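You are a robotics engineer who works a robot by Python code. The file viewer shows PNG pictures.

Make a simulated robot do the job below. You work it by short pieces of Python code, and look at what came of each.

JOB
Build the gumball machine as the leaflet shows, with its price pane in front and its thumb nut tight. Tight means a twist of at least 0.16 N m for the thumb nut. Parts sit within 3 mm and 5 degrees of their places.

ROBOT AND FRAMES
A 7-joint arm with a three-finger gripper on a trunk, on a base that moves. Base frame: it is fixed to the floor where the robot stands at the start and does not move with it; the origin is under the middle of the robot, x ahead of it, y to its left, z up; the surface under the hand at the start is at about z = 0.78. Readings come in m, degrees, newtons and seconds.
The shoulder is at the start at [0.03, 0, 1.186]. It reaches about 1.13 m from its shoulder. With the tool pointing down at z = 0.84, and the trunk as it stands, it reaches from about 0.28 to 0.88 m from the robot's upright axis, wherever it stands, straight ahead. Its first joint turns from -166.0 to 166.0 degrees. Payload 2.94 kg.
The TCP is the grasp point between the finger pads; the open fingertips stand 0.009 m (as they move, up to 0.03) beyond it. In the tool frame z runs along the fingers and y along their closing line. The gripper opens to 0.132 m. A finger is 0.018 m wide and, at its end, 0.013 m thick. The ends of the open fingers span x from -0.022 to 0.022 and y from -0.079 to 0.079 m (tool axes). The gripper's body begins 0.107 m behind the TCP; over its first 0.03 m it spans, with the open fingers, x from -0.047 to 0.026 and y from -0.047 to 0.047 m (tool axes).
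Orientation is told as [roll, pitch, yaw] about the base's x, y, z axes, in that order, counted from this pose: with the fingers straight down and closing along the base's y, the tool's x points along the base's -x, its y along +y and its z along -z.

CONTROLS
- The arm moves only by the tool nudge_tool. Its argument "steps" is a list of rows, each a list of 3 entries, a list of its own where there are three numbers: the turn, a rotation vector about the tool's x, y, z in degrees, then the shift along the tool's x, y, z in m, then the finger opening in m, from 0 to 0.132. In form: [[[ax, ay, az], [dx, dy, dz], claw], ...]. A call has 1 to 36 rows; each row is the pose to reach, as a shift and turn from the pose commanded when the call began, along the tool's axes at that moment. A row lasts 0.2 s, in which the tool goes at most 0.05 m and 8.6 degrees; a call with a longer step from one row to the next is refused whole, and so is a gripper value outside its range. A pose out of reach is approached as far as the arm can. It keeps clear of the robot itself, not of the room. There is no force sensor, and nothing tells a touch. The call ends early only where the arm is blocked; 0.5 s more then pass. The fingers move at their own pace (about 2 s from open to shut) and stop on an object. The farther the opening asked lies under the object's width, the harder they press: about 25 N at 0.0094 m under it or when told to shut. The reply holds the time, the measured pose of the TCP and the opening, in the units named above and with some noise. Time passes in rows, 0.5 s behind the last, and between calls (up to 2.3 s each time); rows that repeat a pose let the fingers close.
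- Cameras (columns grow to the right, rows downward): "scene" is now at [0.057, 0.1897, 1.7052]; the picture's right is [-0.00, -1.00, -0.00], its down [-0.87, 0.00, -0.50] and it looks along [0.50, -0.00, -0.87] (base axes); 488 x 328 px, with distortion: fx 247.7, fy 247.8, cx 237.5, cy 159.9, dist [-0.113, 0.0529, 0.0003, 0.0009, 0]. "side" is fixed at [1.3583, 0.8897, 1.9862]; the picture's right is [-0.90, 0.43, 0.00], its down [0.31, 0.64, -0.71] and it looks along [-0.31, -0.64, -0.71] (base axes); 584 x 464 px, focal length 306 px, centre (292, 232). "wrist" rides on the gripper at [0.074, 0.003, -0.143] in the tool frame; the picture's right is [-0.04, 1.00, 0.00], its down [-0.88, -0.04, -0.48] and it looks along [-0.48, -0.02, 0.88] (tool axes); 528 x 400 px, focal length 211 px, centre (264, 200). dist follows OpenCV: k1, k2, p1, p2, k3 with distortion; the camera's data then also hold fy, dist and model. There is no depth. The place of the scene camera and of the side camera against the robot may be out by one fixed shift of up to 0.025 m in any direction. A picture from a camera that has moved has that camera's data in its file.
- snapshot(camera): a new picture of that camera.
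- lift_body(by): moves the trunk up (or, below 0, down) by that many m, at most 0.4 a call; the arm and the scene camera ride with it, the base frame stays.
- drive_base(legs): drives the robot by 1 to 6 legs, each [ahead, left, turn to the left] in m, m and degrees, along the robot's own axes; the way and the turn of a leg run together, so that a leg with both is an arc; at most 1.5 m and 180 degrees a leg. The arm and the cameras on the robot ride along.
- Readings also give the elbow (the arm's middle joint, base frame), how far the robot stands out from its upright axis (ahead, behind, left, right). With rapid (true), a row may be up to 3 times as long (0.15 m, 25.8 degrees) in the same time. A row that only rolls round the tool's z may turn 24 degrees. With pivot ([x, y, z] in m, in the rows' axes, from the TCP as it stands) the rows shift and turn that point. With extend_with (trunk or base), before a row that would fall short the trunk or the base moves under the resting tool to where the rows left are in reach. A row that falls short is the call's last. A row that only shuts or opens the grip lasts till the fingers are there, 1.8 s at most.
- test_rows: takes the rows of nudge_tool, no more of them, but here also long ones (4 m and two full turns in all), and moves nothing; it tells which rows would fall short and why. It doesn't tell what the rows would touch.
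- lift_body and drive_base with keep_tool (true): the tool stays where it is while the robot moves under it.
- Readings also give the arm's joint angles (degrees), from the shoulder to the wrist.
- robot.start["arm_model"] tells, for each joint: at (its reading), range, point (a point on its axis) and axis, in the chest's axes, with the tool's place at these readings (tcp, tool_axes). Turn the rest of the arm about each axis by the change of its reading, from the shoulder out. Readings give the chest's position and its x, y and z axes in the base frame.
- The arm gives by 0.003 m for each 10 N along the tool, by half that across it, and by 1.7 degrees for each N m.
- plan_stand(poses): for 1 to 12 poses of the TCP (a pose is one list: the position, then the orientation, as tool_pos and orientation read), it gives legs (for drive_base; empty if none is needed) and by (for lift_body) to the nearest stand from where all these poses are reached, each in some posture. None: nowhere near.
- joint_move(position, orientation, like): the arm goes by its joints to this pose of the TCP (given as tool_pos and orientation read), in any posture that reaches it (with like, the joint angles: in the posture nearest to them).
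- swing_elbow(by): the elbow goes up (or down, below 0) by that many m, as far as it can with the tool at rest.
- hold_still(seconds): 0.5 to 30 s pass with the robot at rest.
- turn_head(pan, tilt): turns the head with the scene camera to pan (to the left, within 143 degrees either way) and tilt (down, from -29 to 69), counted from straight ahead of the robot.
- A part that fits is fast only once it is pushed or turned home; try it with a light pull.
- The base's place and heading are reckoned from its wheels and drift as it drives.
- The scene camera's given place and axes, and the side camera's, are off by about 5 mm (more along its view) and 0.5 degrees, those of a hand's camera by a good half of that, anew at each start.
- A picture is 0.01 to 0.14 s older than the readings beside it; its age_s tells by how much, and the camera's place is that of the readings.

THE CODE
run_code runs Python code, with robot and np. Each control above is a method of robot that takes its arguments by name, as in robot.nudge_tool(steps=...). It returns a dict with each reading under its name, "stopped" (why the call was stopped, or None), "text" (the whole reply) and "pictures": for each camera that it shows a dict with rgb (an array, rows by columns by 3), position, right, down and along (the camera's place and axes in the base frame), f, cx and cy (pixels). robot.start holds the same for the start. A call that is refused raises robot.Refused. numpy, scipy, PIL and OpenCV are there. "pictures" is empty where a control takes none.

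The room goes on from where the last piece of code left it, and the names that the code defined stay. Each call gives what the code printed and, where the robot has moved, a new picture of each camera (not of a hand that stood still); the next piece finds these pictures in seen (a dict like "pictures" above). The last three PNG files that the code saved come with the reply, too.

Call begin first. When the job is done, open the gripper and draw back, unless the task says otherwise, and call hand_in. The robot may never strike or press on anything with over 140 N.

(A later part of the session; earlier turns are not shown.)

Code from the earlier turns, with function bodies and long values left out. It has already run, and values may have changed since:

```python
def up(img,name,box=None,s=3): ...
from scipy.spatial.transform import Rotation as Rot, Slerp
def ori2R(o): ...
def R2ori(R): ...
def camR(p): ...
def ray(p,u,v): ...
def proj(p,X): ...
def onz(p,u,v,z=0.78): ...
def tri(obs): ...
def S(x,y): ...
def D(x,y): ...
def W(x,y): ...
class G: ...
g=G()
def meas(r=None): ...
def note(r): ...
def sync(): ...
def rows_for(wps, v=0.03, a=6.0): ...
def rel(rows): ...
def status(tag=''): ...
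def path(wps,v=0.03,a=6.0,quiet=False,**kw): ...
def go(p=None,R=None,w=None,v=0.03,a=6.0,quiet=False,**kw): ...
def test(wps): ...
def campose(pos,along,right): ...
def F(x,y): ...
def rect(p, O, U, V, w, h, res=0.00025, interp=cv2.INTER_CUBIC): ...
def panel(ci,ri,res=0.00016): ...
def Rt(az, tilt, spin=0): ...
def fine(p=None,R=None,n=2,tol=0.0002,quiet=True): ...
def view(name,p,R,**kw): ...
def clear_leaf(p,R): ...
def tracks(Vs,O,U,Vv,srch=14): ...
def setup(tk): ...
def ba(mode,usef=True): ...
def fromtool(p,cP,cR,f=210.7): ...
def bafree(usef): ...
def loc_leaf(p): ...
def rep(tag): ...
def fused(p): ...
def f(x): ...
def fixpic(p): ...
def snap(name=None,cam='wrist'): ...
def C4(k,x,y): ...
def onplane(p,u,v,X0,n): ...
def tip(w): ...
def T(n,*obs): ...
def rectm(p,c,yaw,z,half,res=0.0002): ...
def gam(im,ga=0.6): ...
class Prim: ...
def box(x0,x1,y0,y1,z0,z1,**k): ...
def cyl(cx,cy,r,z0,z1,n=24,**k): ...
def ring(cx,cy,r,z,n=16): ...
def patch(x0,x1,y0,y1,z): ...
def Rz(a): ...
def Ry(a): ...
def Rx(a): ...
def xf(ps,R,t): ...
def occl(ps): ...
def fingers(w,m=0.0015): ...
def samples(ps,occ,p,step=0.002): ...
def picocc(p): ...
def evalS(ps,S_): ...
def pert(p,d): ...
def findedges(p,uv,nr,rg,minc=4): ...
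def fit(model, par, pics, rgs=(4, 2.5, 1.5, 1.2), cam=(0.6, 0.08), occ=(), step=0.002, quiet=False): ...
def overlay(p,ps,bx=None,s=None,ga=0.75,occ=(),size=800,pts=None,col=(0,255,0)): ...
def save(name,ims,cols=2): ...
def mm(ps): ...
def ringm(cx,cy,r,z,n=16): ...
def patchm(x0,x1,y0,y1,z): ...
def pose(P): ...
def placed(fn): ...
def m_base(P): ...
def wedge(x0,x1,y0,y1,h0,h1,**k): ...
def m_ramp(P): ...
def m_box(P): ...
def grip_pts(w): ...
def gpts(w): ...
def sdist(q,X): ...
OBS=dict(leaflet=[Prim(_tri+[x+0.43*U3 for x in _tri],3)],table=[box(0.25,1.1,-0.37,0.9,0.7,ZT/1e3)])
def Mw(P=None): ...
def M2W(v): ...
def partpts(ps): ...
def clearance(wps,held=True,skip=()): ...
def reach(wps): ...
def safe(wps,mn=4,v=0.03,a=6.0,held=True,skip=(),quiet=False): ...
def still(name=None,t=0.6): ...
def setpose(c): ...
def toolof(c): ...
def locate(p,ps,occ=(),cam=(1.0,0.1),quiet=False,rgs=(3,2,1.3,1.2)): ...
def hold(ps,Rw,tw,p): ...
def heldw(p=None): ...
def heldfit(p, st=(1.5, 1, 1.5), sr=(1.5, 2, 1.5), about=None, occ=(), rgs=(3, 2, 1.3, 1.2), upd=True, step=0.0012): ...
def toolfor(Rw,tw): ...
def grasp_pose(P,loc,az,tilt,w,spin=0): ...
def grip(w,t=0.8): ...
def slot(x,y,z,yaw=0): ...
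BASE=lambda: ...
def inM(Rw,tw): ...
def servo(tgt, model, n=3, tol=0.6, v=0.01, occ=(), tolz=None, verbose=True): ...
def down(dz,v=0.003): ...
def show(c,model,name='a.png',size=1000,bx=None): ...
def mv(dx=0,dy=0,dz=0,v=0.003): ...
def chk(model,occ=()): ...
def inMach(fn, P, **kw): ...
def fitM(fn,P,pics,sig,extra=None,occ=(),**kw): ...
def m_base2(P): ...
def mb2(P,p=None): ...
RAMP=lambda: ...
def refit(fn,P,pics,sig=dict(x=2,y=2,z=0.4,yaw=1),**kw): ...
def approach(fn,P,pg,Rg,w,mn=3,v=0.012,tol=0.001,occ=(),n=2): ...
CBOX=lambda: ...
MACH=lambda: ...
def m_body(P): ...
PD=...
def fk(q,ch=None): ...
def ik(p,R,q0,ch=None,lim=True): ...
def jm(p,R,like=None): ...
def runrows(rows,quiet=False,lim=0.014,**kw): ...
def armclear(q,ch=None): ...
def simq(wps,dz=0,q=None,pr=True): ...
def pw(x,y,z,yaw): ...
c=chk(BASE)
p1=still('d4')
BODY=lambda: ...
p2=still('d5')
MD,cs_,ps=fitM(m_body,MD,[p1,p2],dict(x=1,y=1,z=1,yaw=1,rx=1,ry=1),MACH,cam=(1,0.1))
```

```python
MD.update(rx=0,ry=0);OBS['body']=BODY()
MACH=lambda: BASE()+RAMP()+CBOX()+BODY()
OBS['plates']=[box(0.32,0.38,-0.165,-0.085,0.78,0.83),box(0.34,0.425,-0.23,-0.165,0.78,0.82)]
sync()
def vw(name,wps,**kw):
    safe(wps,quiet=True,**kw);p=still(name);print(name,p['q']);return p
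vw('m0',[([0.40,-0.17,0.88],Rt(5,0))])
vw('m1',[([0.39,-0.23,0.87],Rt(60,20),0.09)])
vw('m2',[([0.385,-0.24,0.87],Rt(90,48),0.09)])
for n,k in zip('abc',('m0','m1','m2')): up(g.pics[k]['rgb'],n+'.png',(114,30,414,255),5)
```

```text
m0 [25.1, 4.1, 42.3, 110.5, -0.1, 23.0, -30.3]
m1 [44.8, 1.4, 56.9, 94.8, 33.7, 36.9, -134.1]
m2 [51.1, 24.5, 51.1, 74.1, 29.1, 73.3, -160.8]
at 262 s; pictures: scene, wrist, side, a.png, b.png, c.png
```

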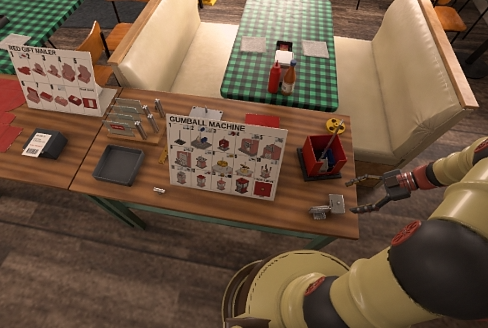

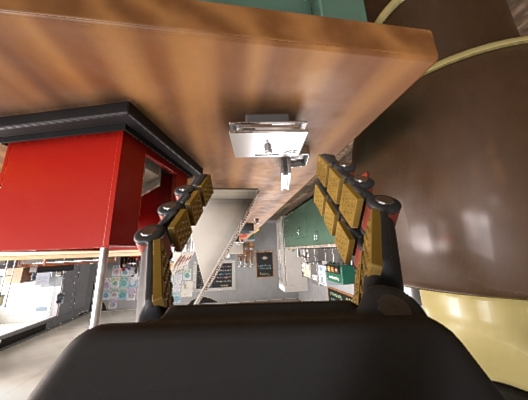

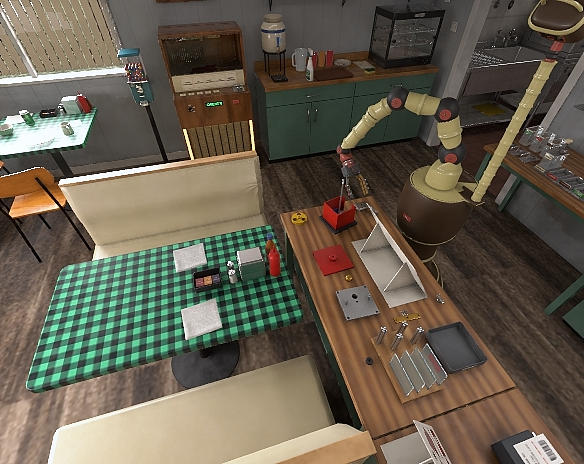

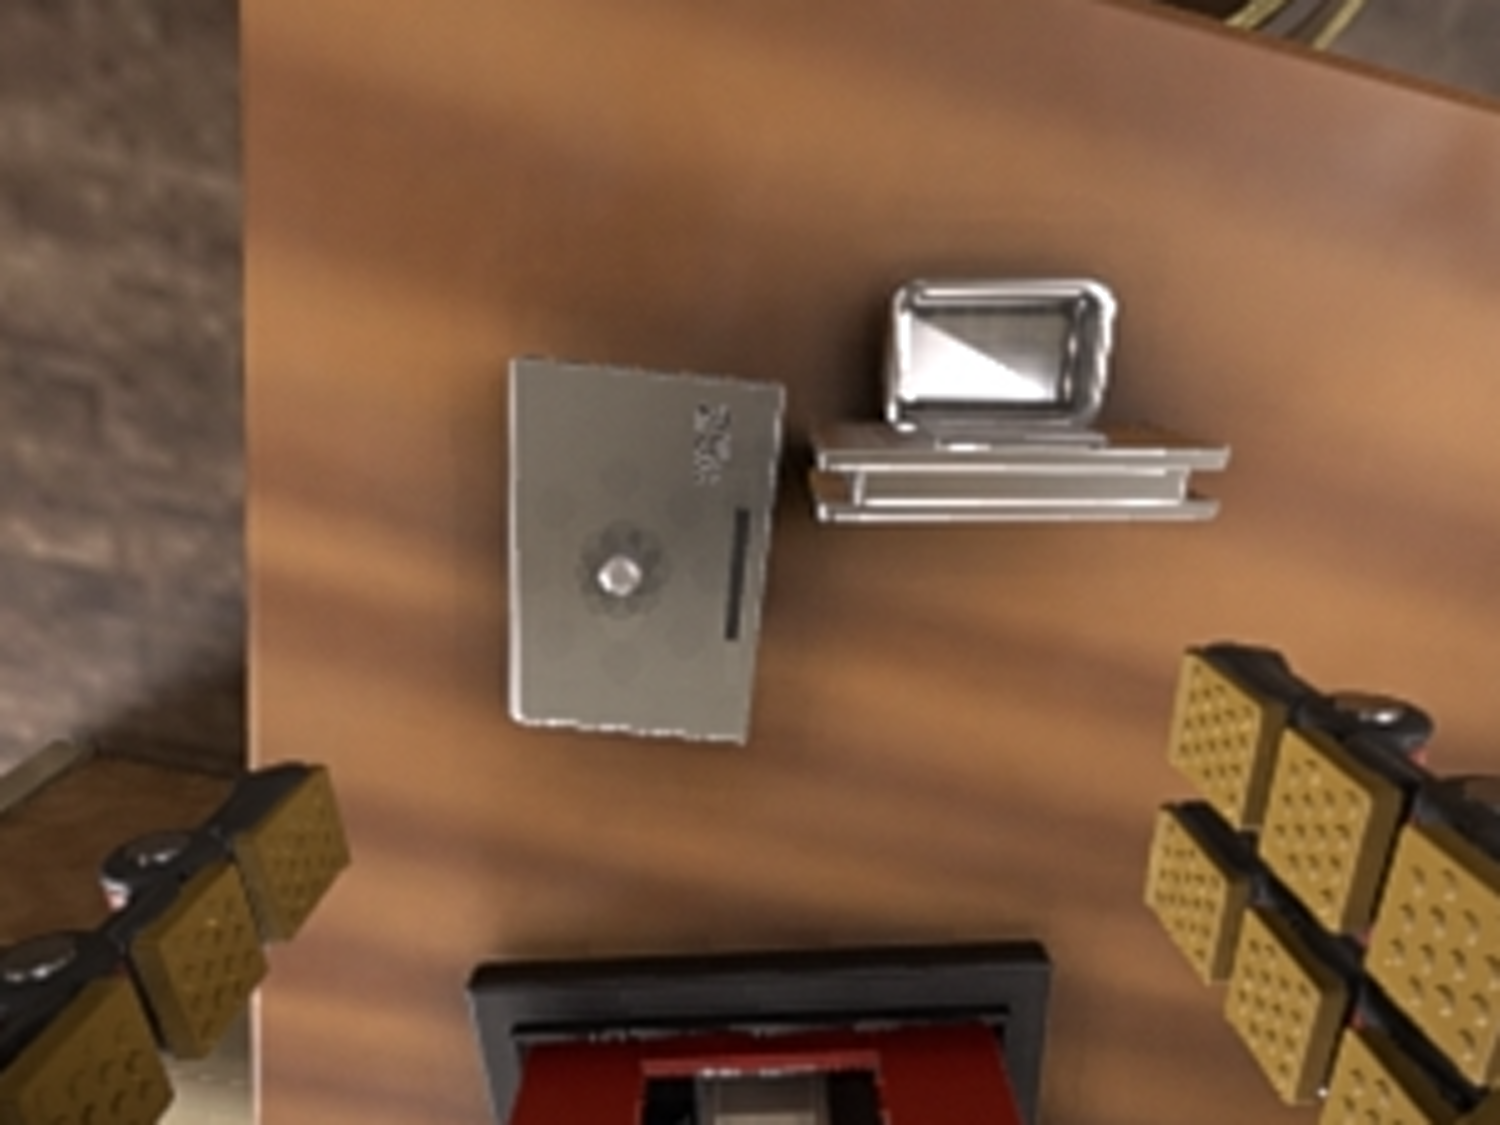

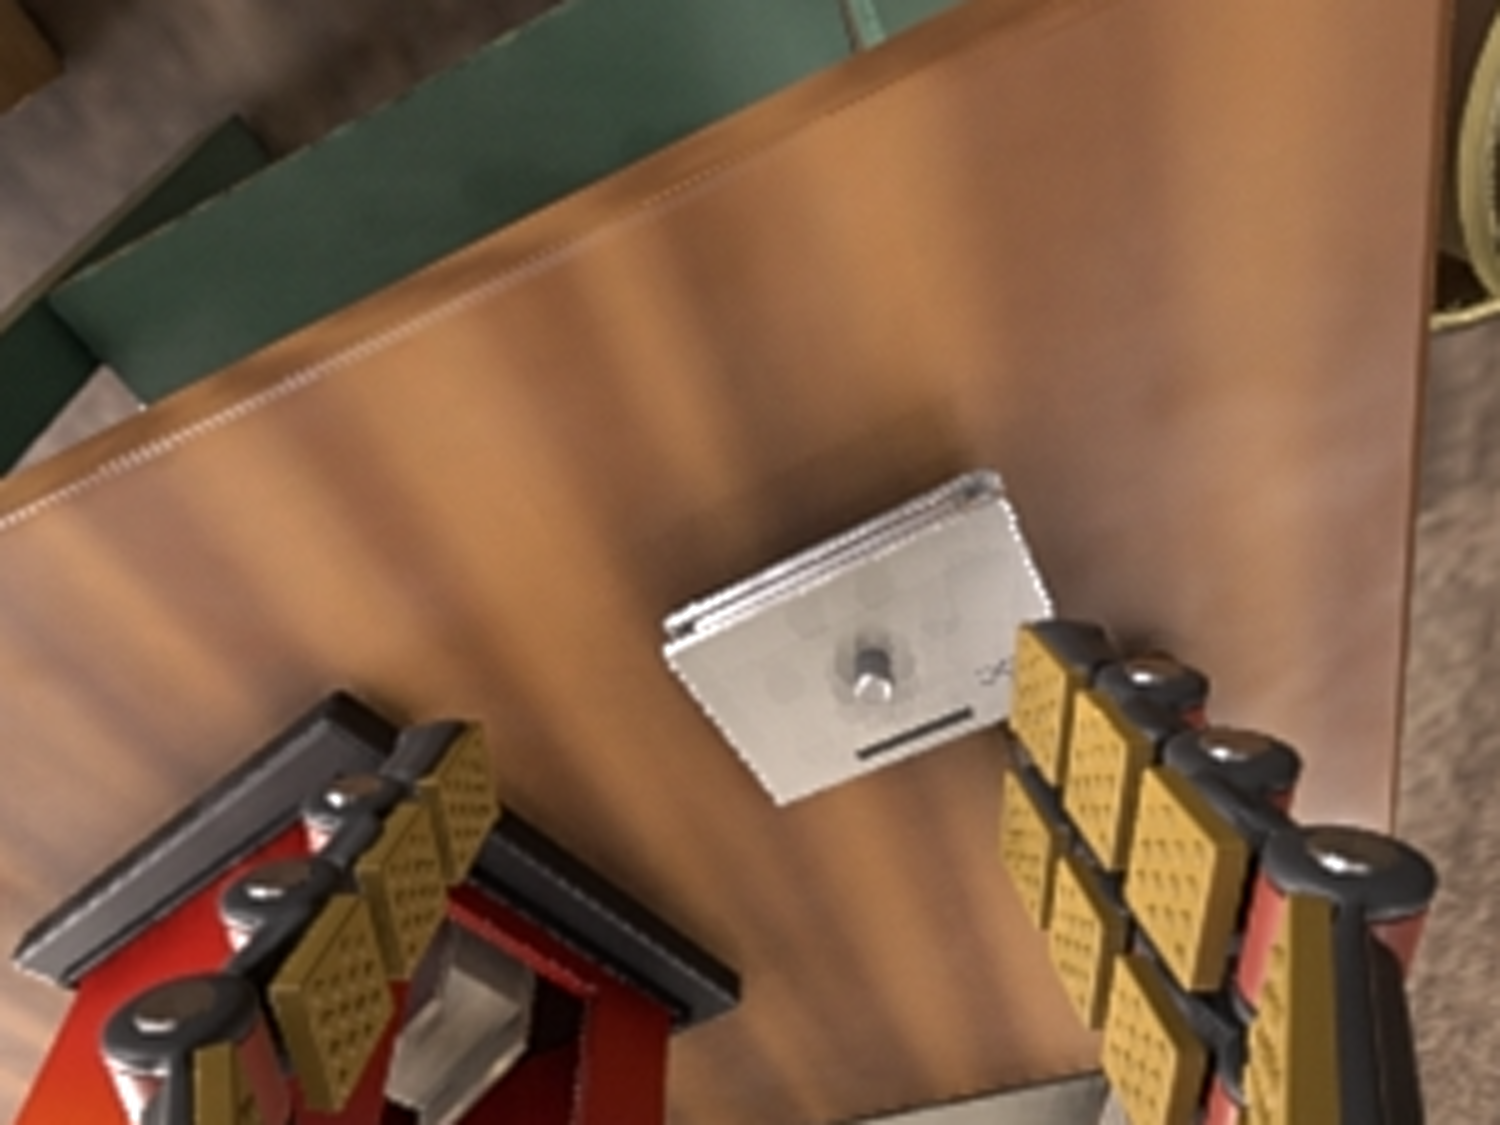

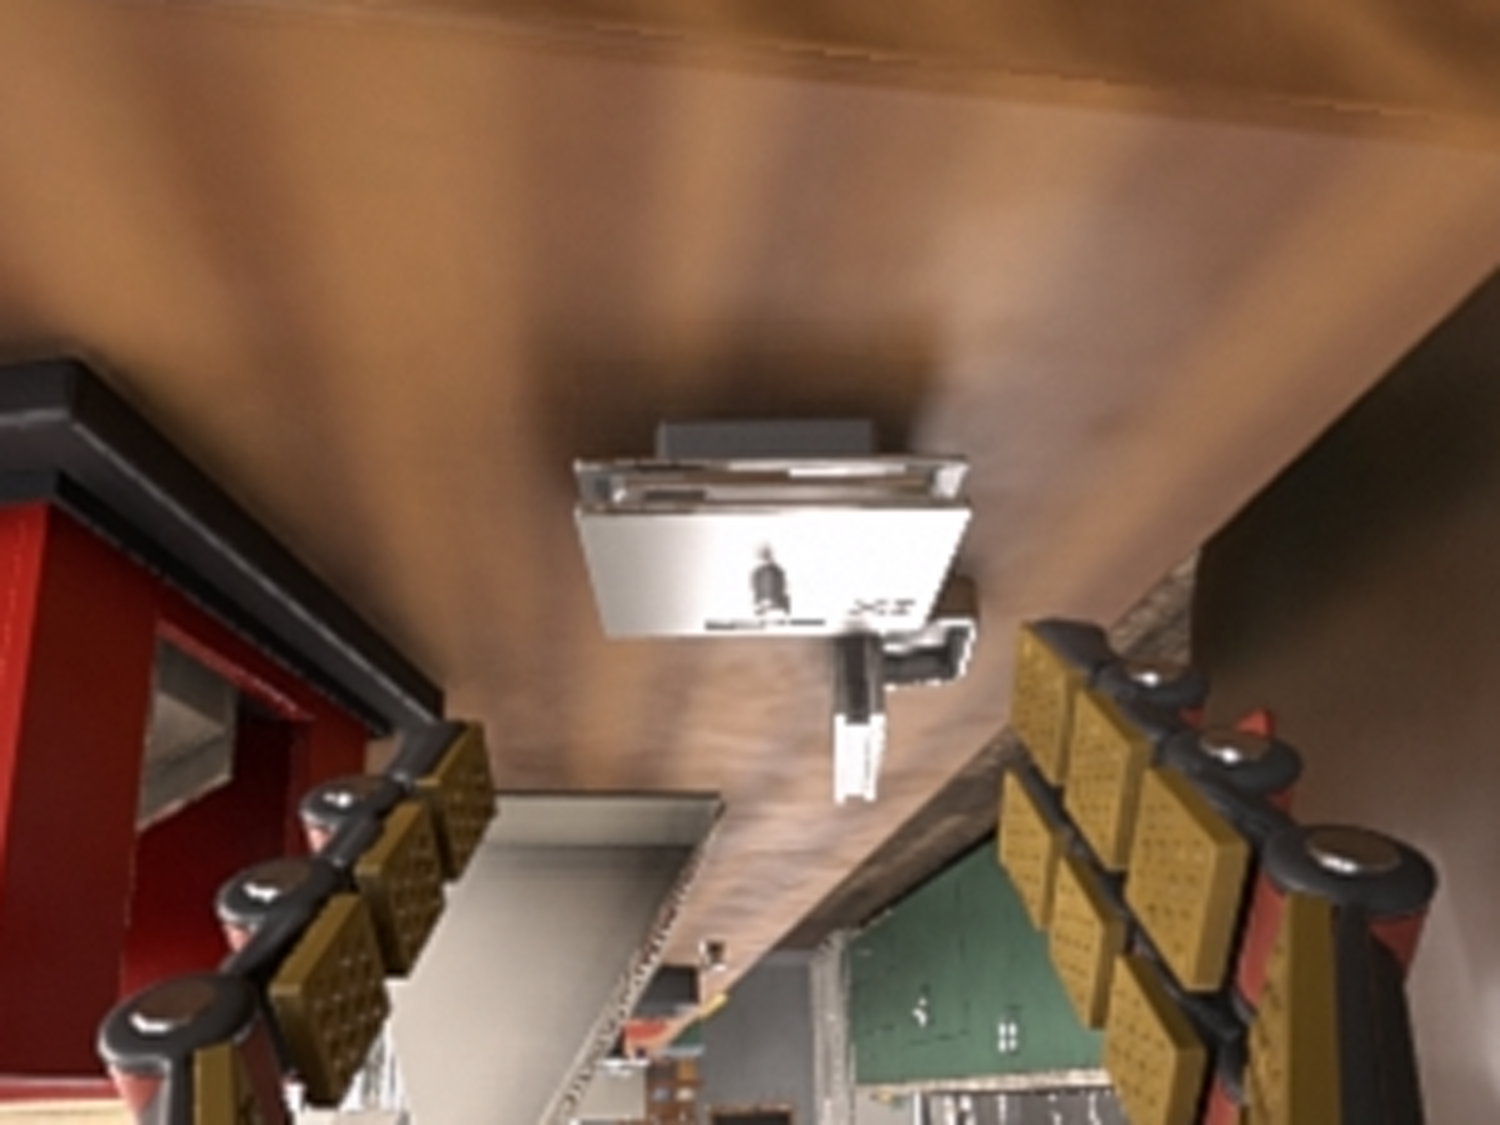

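```python
def hplate(P):
    return [box(-P['t'],-P['g'],-P['w'],P['w'],0,P['h']),box(P['g'],P['t'],-P['w'],P['w'],0,P['h']),box(-P['g'],P['g'],-P['c'],P['c'],0,P['h'])]
def m_chute(P):
    return hplate(P)+[box(-P['tl'],-P['t'],-P['tw'],P['tw'],P['tz'],P['th'],skip='v')]
def cylx(y,z,r,x0,x1,n=16,**k): return cyl(0,0,r,x0,x1,n,**k).xf(np.array([[0,0,1.],[0,1,0],[-1,0,0]]),np.array([0,y,z]))
def m_mech(P):
    return hplate(P)+[box(P['t'],P['bd'],-P['bw'],P['bw'],P['b0'],P['b1']),cylx(0,P['sz'],P['sr'],-P['sl'],-P['t']),box(-P['t']-.06,-P['t']-.02,-P['cw'],P['cw'],P['c0'],P['c1'])]
a=onz(*C4('b1',738,476),0.808);b=onz(*C4('b1',705,760),0.808);c_=onz(*C4('b1',956,508),0.808);print(a,b,c_,np.linalg.norm(a-b),np.linalg.norm(a-c_))
o=(a+b)/2;yw=np.degrees(np.arctan2(*(c_-a)[1::-1]));print(yw)
par=dict(x=(o[0]*1e3,2),y=(o[1]*1e3,2),z=(802,2),yaw=(yw,1),ry=(90,0),t=(6,.5),g=(3,.5),w=(37.5,1),c=(30.5,1),h=(48,2),bd=(20,1),bw=(22,1),b0=(8,3),b1=(40,3),sz=(22,2),sr=(3.5,.5),sl=(16,2),cw=(13,1),c0=(41,2),c1=(43.5,2))
PM,cs_=fit(placed(m_mech),par,[g.pics[k] for k in ['m0','m1','m2','b0','b1','b2','r5','x3']],step=0.0015)
save('a.png',[overlay(c,placed(m_mech)(PM),size=450,ga=1) for c in cs_],4)
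par=dict(x=(359.5,2),y=(-124.5,2),z=(782,.5),yaw=(3.4,1),t=(6,.5),g=(3,.5),w=(37.5,1),c=(30.5,1),h=(45,2),tl=(35,2),tw=(22,1),tz=(0,0),th=(14,2))
PC,cs_=fit(placed(m_chute),par,[g.pics[k] for k in ['m0','m2','b0','b1','b2','r5','fp','d5']],step=0.0015,occ=occl(placed(m_mech)(PM)))
save('b.png',[overlay(c,placed(m_chute)(PC),size=450,ga=1) for c in cs_],4)
```

```text
[ 0.3433 -0.2208  0.808 ] [ 0.417  -0.2254  0.808 ] [ 0.3455 -0.1693  0.808 ] 0.07384482999806119 0.051577975002842974
87.54519548920639
fit n=2584 med=0.19 x=381.03(0.25) y=-223.28(0.26) z=801.40(0.42) yaw=86.92(0.08) t=5.38(0.07) g=4.64(0.13) w=37.14(0.07) c=29.27(0.15) h=48.59(0.12) bd=20.41(0.42) bw=22.17(0.36) b0=9.02(0.40) b1=40.00(3.00) sz=23.59(0.11) sr=3.69(0.06) sl=14.23(0.23) cw=13.72(0.24) c0=45.75(0.13) c1=45.40(0.23)
fit n=2994 med=0.26 x=359.77(0.25) y=-124.00(0.29) z=781.84(0.40) yaw=3.09(0.06) t=6.13(0.03) g=3.00(0.04) w=37.34(0.09) c=30.47(0.10) h=42.17(0.31) tl=32.60(0.10) tw=21.66(0.09) th=12.30(0.34)
at 262 s; pictures: a.png, b.png
```

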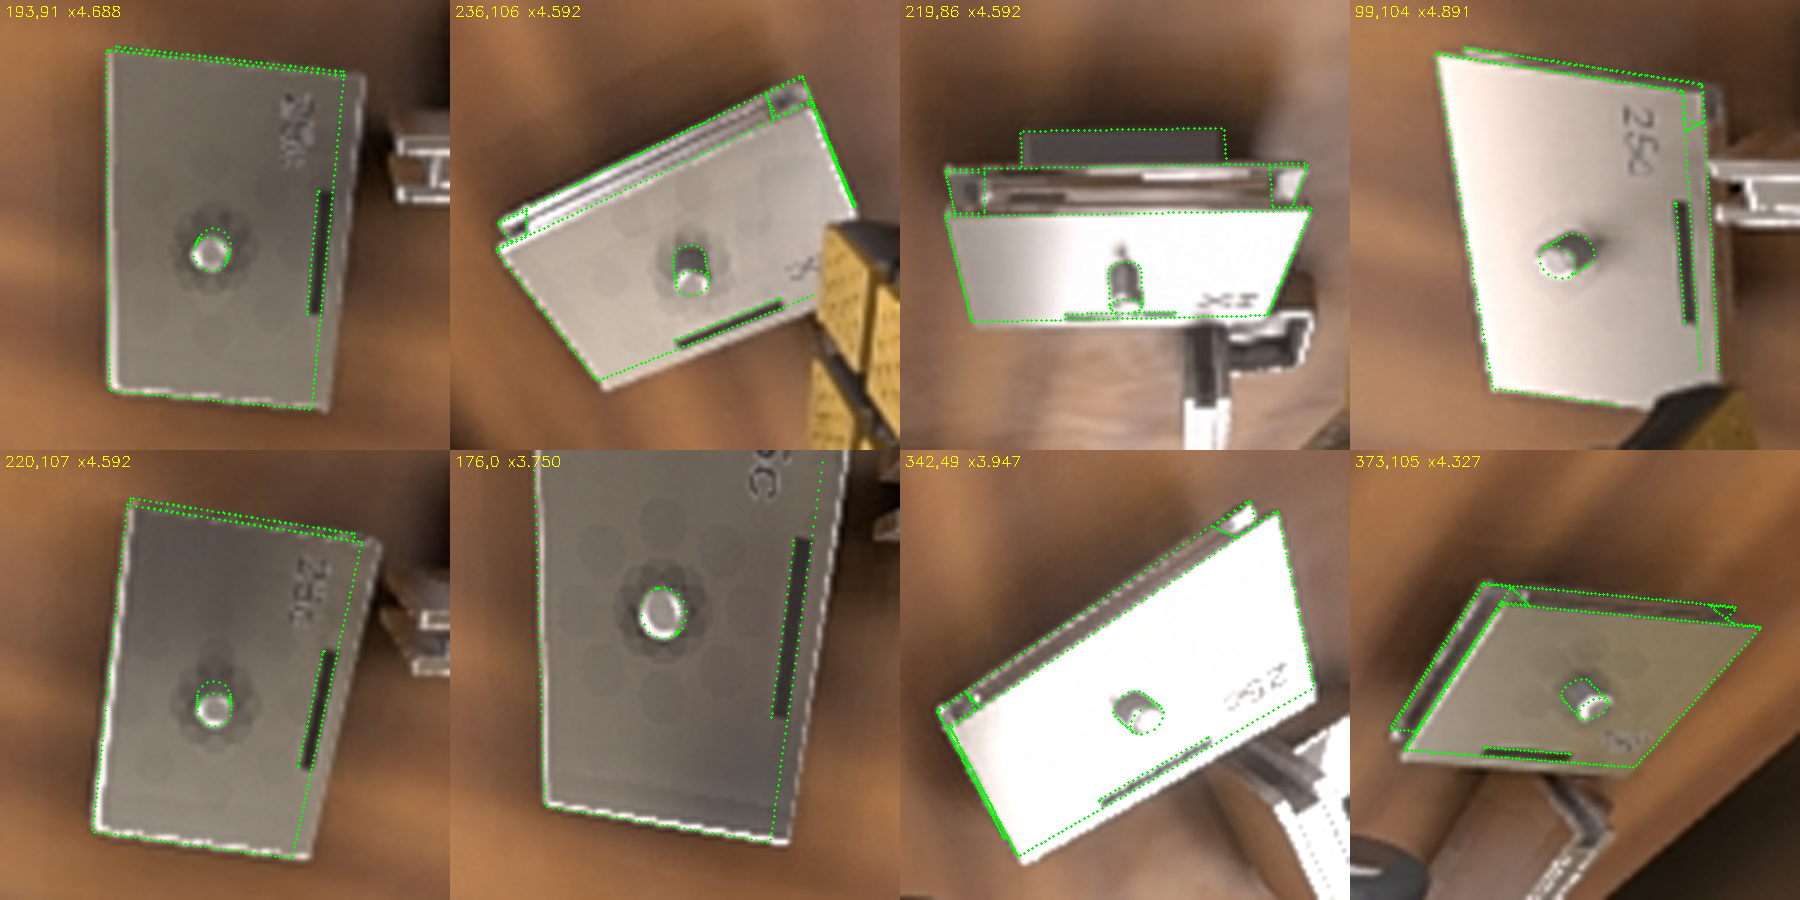

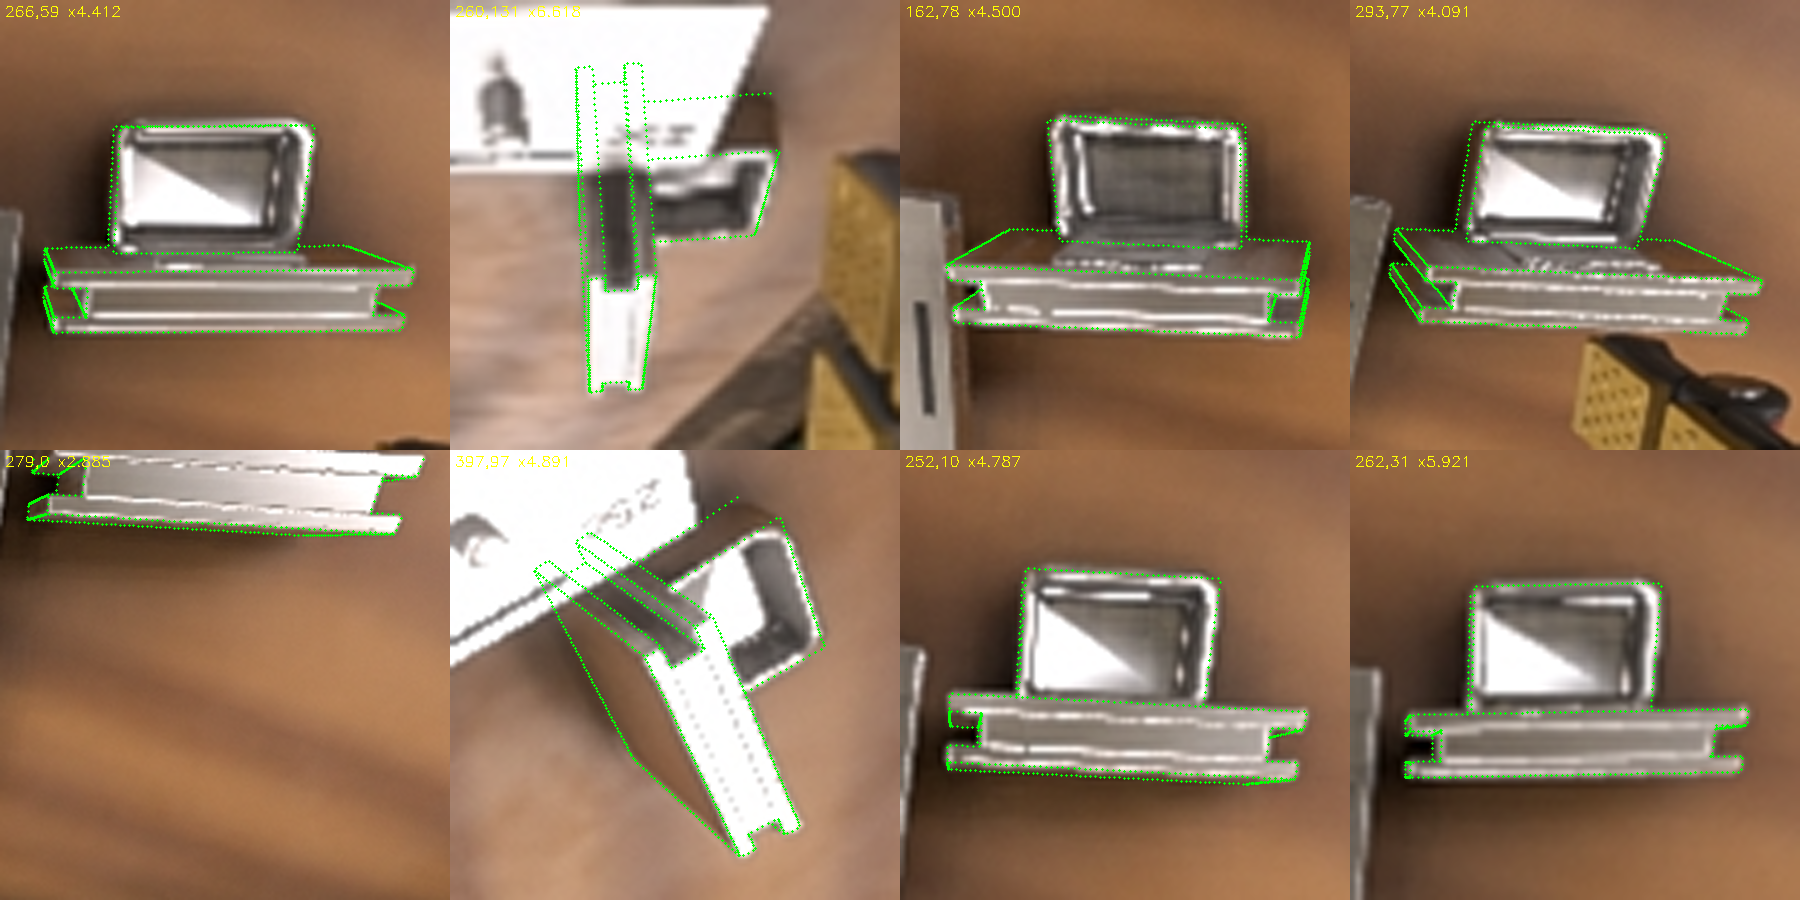

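```python
PM.update(h=52.5,t=6.1,g=3,c=30.5,c0=45.5,c1=48,z=801,b1=44,bd=19.5)
PM,cs_=refit(m_mech,PM,[g.pics[k] for k in ['m0','m1','m2','b0','b1','b2','r5','x3']],dict(x=1,y=1,z=1,yaw=.5,w=.5,h=1,bd=1,b0=1,sz=1,sl=1,c0=1,c1=1,cw=1),step=0.0015,rgs=(2,1.5,1.2))
OBS['plates']=placed(m_mech)(PM)
MD,cs_,ps=fitM(m_body,MD,[g.pics[k] for k in('d4','d5','m1','m2','m0')],dict(x=1,y=1,z=1,yaw=1),MACH if 0 else (lambda: BASE()+RAMP()+CBOX()),cam=(1,0.1))
save('b.png',[overlay(cs_[i],ps,size=900) for i in(2,3)])
sync()
pg,Rg=grasp_pose(PC,(0,0,30),90,0,0.012)
OBS['chute']=placed(m_chute)(PC)
safe([(g.pc+[0,0,0.04],None),([0.37,-0.15,0.92],Rg),(pg+[0,0,0.035],Rg,0.035)])
p=still('u0')
PC2,_=refit(m_chute,PC,[p],cam=None,occ=placed(m_mech)(PM))
save('a.png',[overlay(p,placed(m_chute)(PC2),ga=1)])
```

```text
fit n=2644 med=0.21 x=380.84(0.24) y=-223.05(0.25) z=801.22(0.38) yaw=86.96(0.08) w=36.97(0.07) h=52.57(0.11) bd=19.76(0.60) b0=8.83(0.82) sz=23.39(0.11) sl=14.24(0.25) cw=13.80(0.20) c0=45.44(0.12) c1=48.23(0.23)
fit n=6263 med=0.26 x=0.86(0.07) y=-0.84(0.05) z=2.97(0.10) yaw=0.18(0.05)
clear {'chute': np.float64(20.8)} every row is in reach
 pos [ 0.359  -0.1219  0.8778] ori [-0.2, -0.1, 93.0] w 0.0349 err mm [-0.8  2.1  2.6] deg [ 0.1 -0.2 -0.1] q [20.7, -13.0, 60.2, 108.9, 0.5, 23.7, -114.1] stopped: None
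fit n=261 med=0.28 x=359.70(0.08) y=-123.61(0.18) z=781.87(0.37) yaw=3.06(0.16)
at 266 s; pictures: scene, wrist, side, b.png, a.png
```

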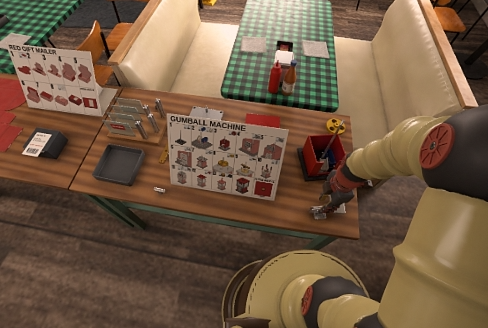

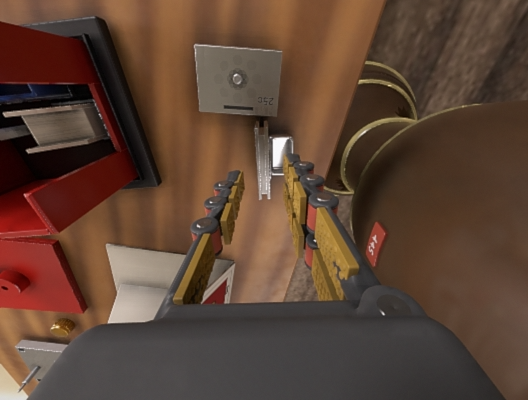

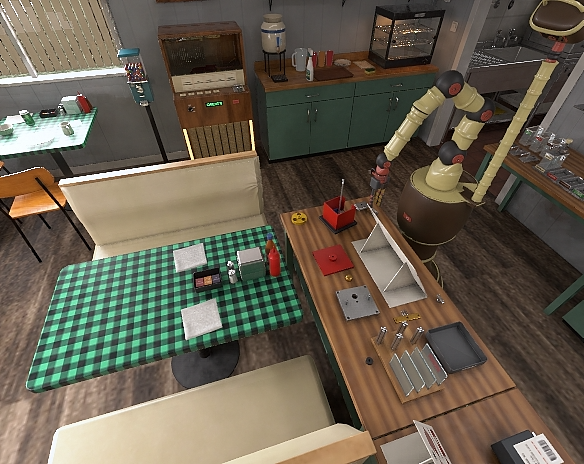

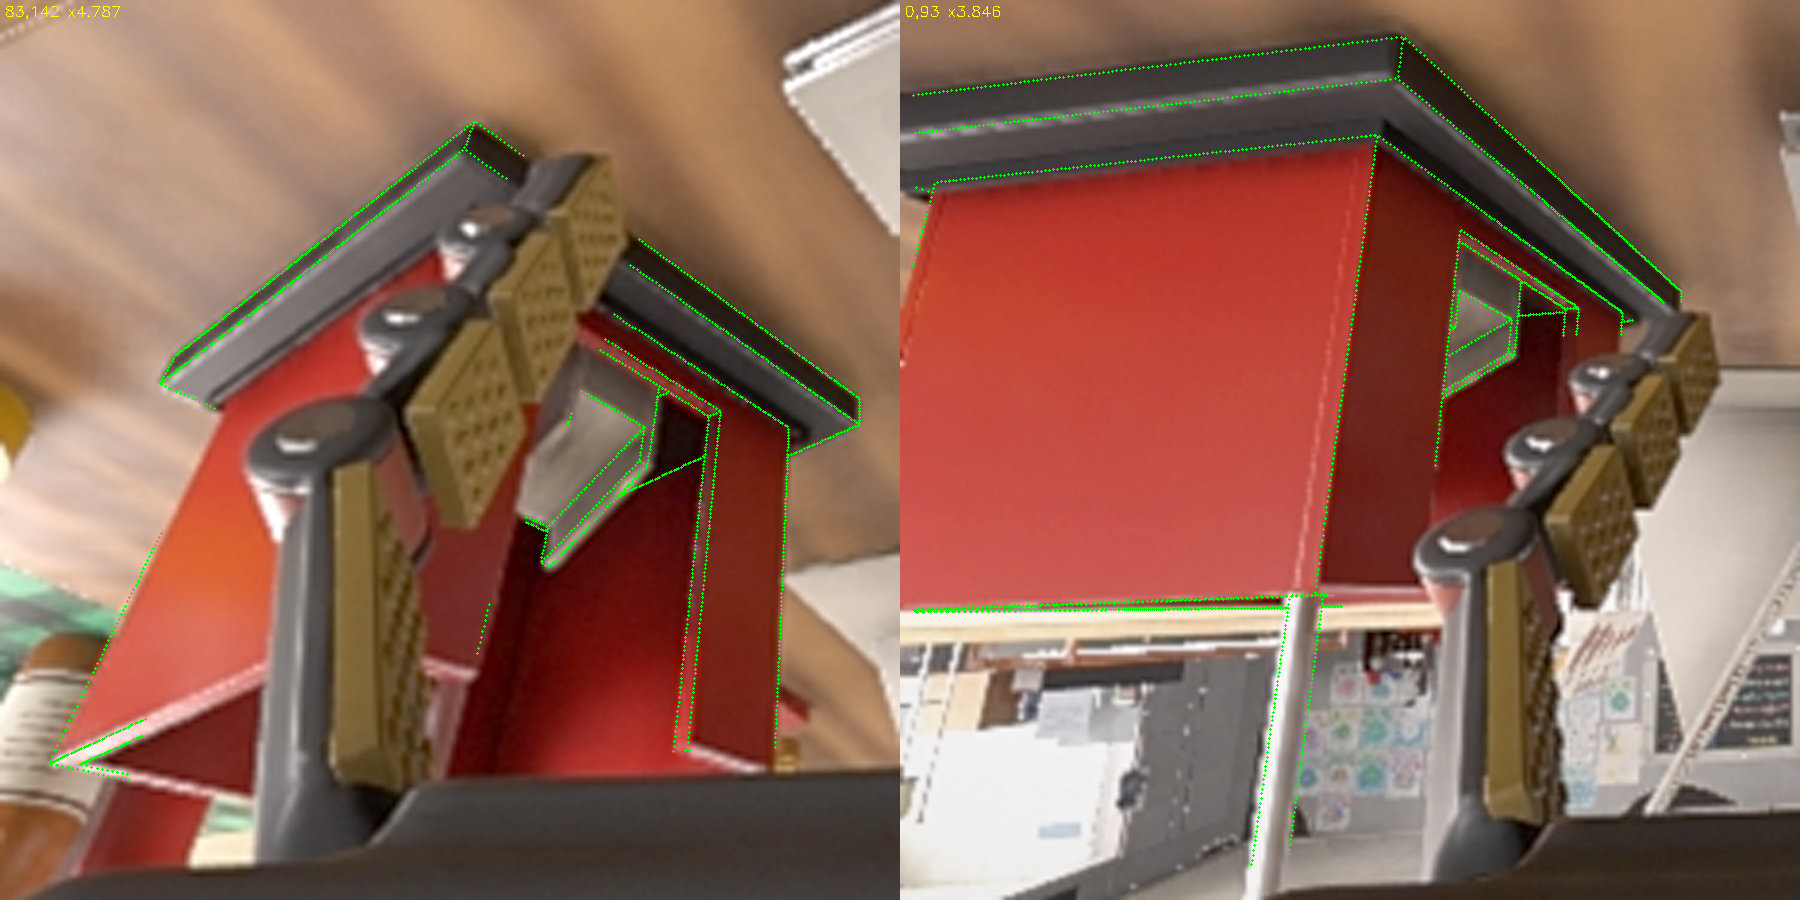

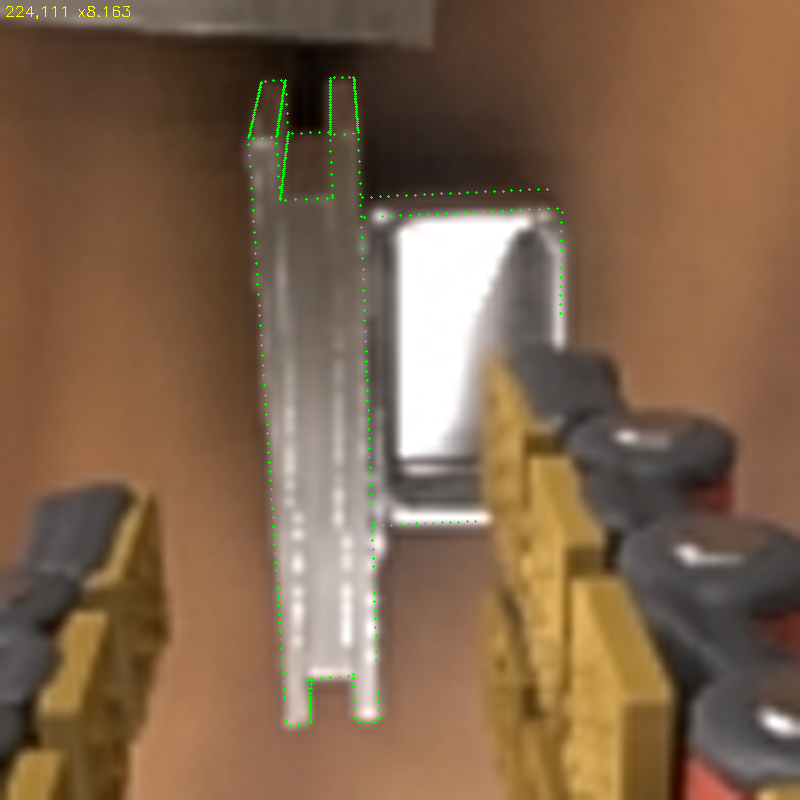

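```python
setpose(p)
pg,Rg=grasp_pose(PC2,(0,0,30),90,0,0.012)
del OBS['chute']
c=approach(m_chute,PC2,pg,Rg,0.03,occ=placed(m_mech)(PM))
grip(0.002,1.0)
p=snap('u1');hold(mm(m_chute(PC2)),*pose(PC2),dict(c,width=p['width']))
im1=heldfit(p,st=(1,1,.7),sr=(1.5,.5,1))
go(g.pc+[0,0.004,0.04],v=0.008)
p=still('u2');im2=heldfit(p,upd=False,st=(1,1,.7),sr=(1.5,.5,1))
save('a.png',[im1,im2])
print(g.held['t']*1000,Rot.from_matrix(heldw(p)[0]).as_euler('xyz',degrees=True))
```

```text
grasp err [-0.2  0.9  0.2] reading [-0.2  1.2  0.5]
width 0.014
fit n=474 med=0.25 x=0.08(0.18) y=-1.43(0.06) z=-0.30(0.47) a=-1.20(0.18) b=-0.02(0.27) c=0.36(0.10)
 pos [ 0.3584 -0.1192  0.8816] ori [0.2, -0.1, 92.9] w 0.014 err mm [-1.3  0.4  1.4] deg [ 0.1  0.2 -0.2] q [20.2, -13.0, 59.5, 109.3, 0.3, 24.2, -113.4] stopped: None
fit n=464 med=0.24 x=-0.04(0.18) y=0.14(0.06) z=-0.01(0.46) a=0.43(0.18) b=-0.12(0.29) c=0.15(0.10)
[ 1.079  -0.6891 58.2567] [0.0368 1.4365 2.698 ]
at 272 s; pictures: scene, wrist, side, a.png
```

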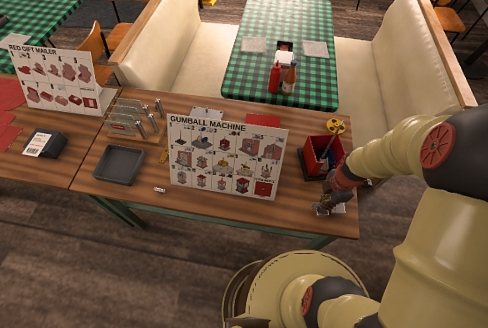

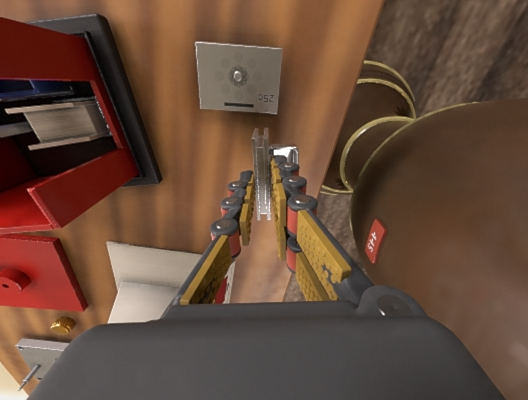

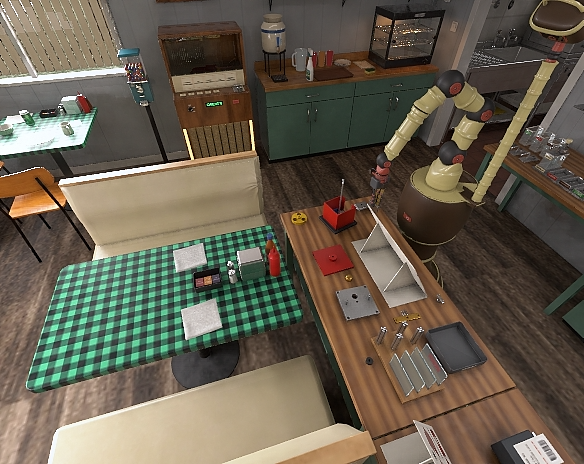

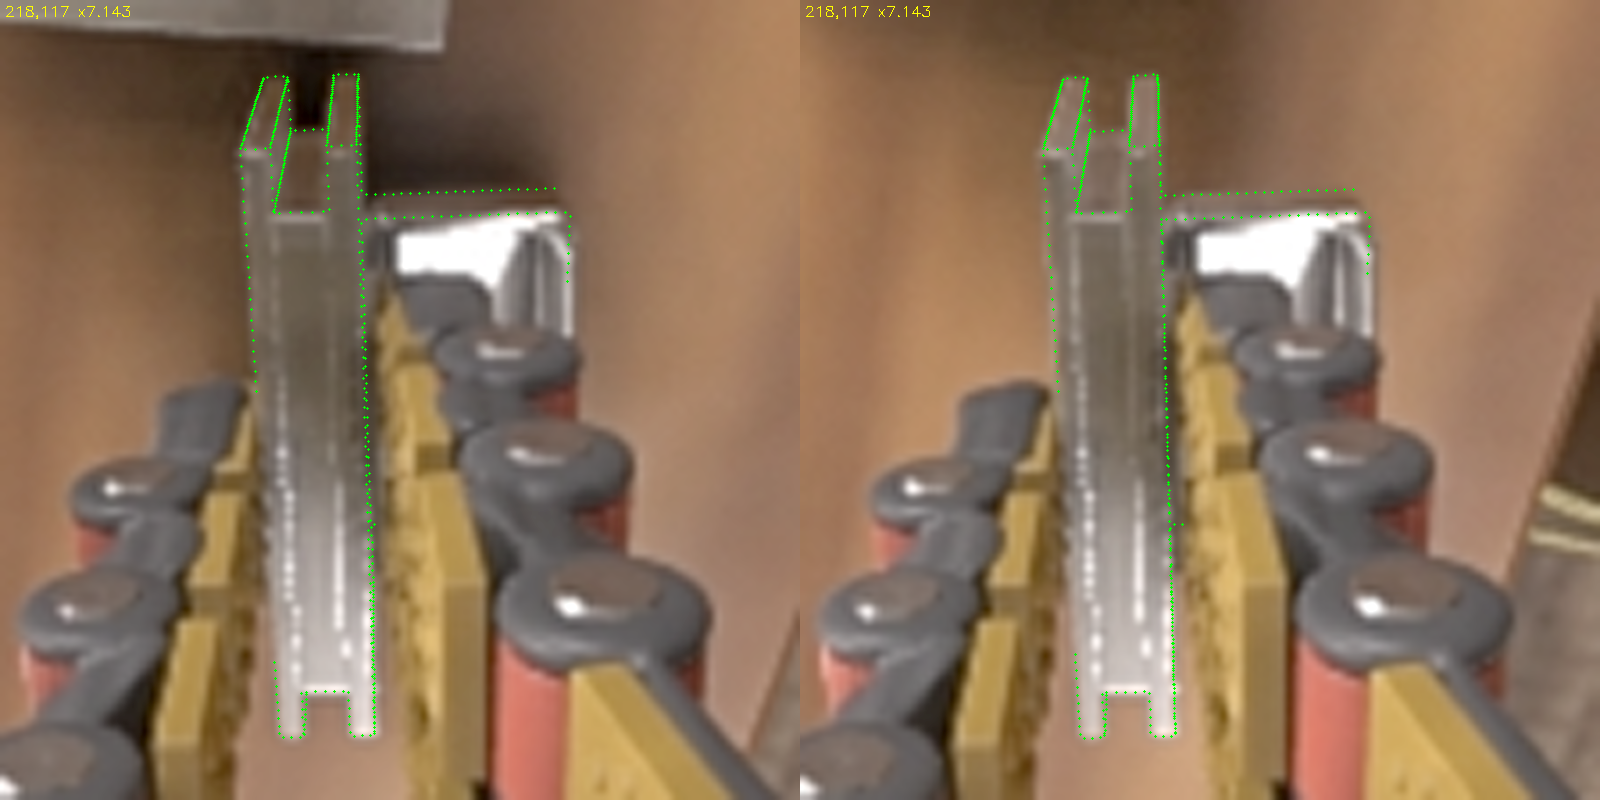

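```python
heldfit(p,st=(1,1,.7),sr=(.3,.3,.3))
XW=MD['x']-MD['a']+MD['t']/2;YW=MD['y']-0.18*np.pi/180*60;print(XW,YW)
sync()
safe([([0.37,-0.125,0.985],None),slot(XW,YW,135,0.18),slot(XW,YW,122,0.18)],v=0.025)
c=servo((XW,YW,116,0.18),MACH,tol=0.4,n=4)
save('a.png',[show(c,MACH,None,900),show(c,MACH,None,900,bx=(262,170,60))])
```

```text
fit n=464 med=0.25 x=-0.04(0.18) y=0.09(0.06) z=-0.03(0.46) a=0.23(0.15) b=-0.06(0.23) c=0.11(0.09)
-59.55175235425607 -1.0246660150880669
clear {'rod': np.float64(11.8), 'H-body': np.float64(10.0), 'H-plates': np.float64(25.0)} every row is in reach
 pos [ 0.5097 -0.164   0.9725] ori [-1.1, 0.3, 96.2] w 0.014 err mm [-0.4  0.9 -2. ] deg [-0.3 -0.1  0.1] q [19.1, -0.6, 46.6, 91.2, 0.5, 41.5, -115.6] stopped: None
 at [-58.3   -2.02 120.84] [-0.24 -0.27  0.41] | vs reading [ 0.4 -1.5  0.2]
 at [-59.07  -1.49 115.56] [-0.24 -0.25  0.43] | vs reading [-0.8 -1.6  0.6]
 at [-60.62  -1.1  116.53] [0.38 0.21 0.39] | vs reading [-0.3 -0.7  0.5]
 at [-59.23  -1.96 117.21] [-0.21 -0.15 -0.02] | vs reading [ 0.2 -1.1 -0.7]
 at [-59.02  -0.89 115.96] [-0.2  -0.14 -0.02] | vs reading [ 0.2 -1.7 -0.3]
at 280 s; pictures: scene, wrist, side, a.png
```

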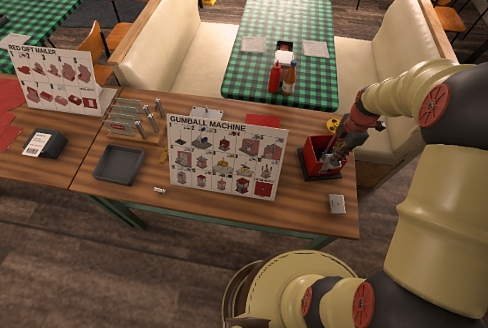

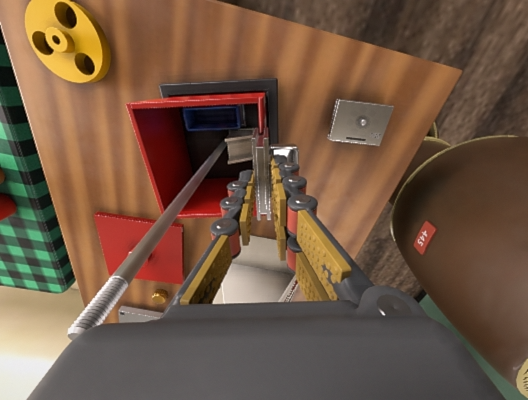

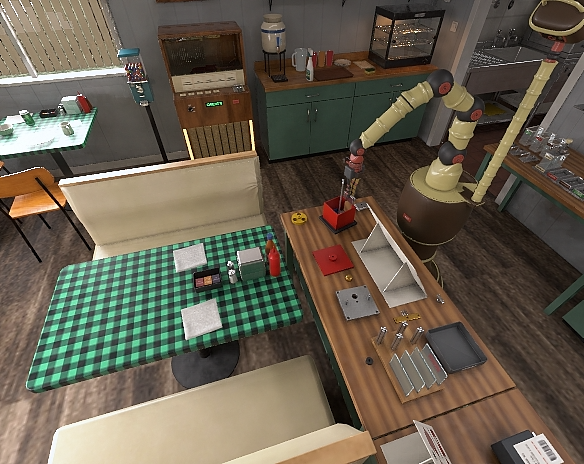

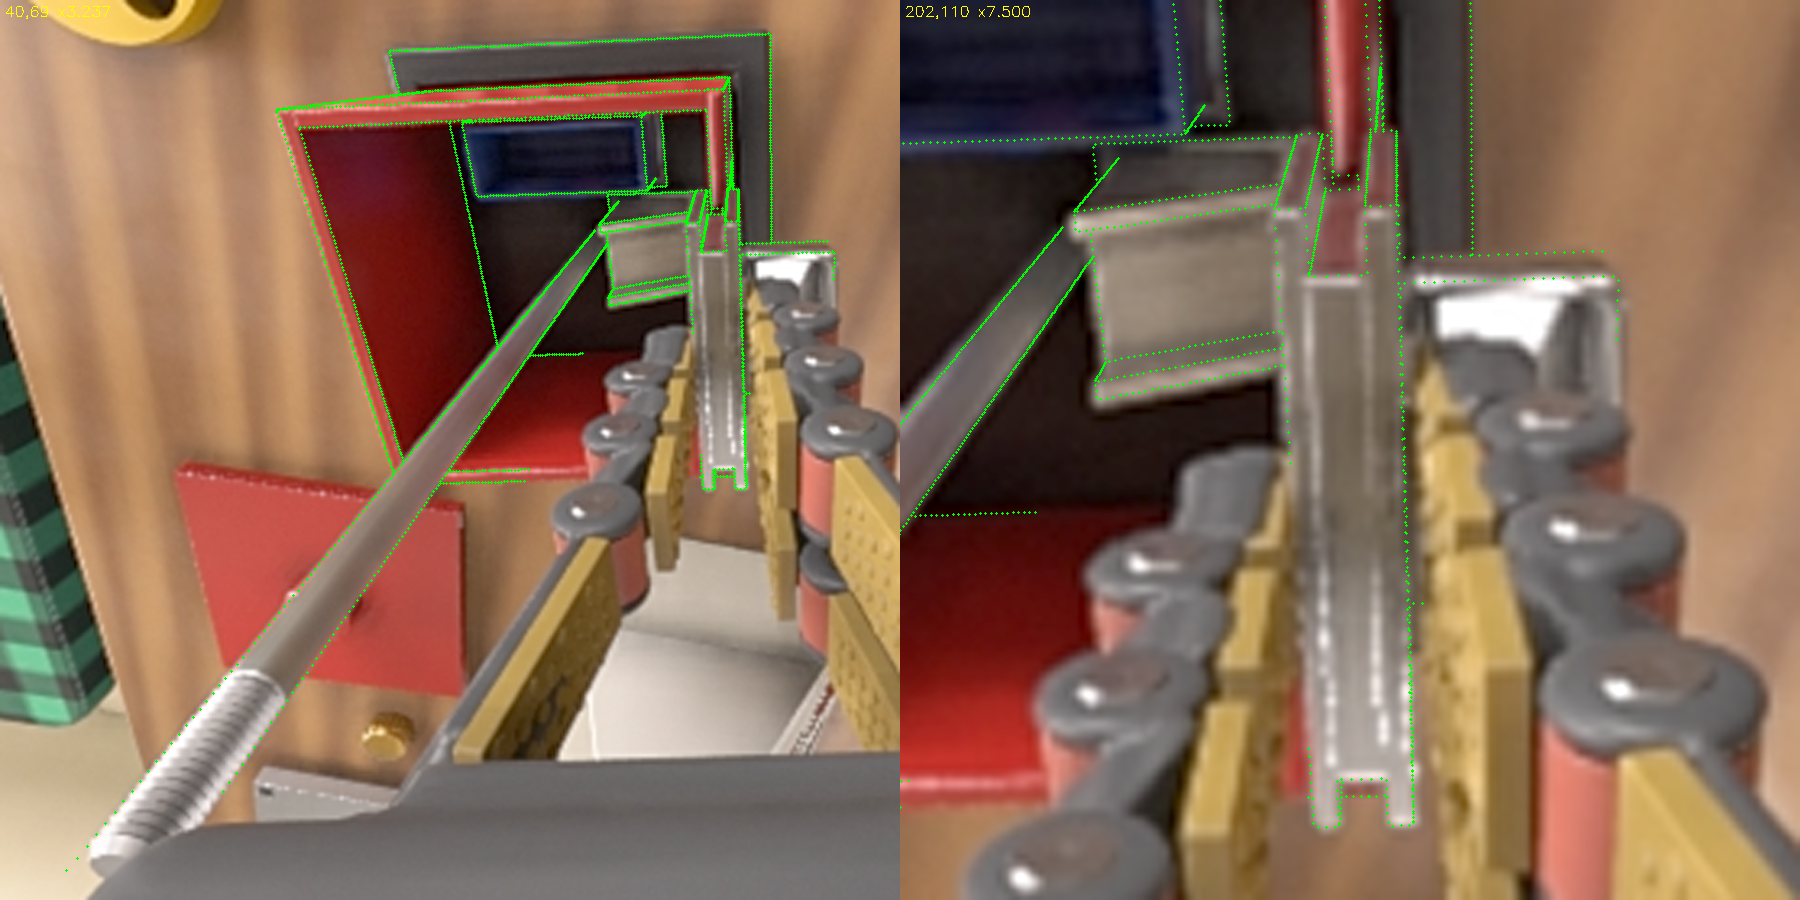

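```python
mv(-0.3,0,-4);c=chk(MACH)
mv(0,0,-4);c=chk(MACH)
mv(0,0,-3);c=chk(MACH)
heldfit(snap(),upd=False,st=(1,1,1),sr=(1,1,1))
save('a.png',[show(c,MACH,None,900,bx=(262,170,60))])
```

```text
part [-59.61  -0.07 111.85] [-0.19 -0.12 -0.02] | cmd [-59.85  -1.02 112.  ] [-0.    0.    0.18] | reading [-57.94   0.14 111.3 ] w 0.014
part [-59.41  -0.82 107.79] [-0.23 -0.13 -0.01] | cmd [-59.85  -1.02 108.  ] [-0.    0.    0.18] | reading [-58.71  -0.03 108.16] w 0.014
part [-60.24  -0.9  105.15] [-0.25 -0.16 -0.04] | cmd [-59.85  -1.02 105.  ] [-0.    0.    0.18] | reading [-59.38   0.38 104.88] w 0.014
fit n=472 med=0.23 x=0.33(0.20) y=-0.02(0.06) z=-0.93(0.53) a=0.05(0.17) b=0.17(0.34) c=-0.20(0.09)
at 284 s; pictures: scene, wrist, side, a.png
```

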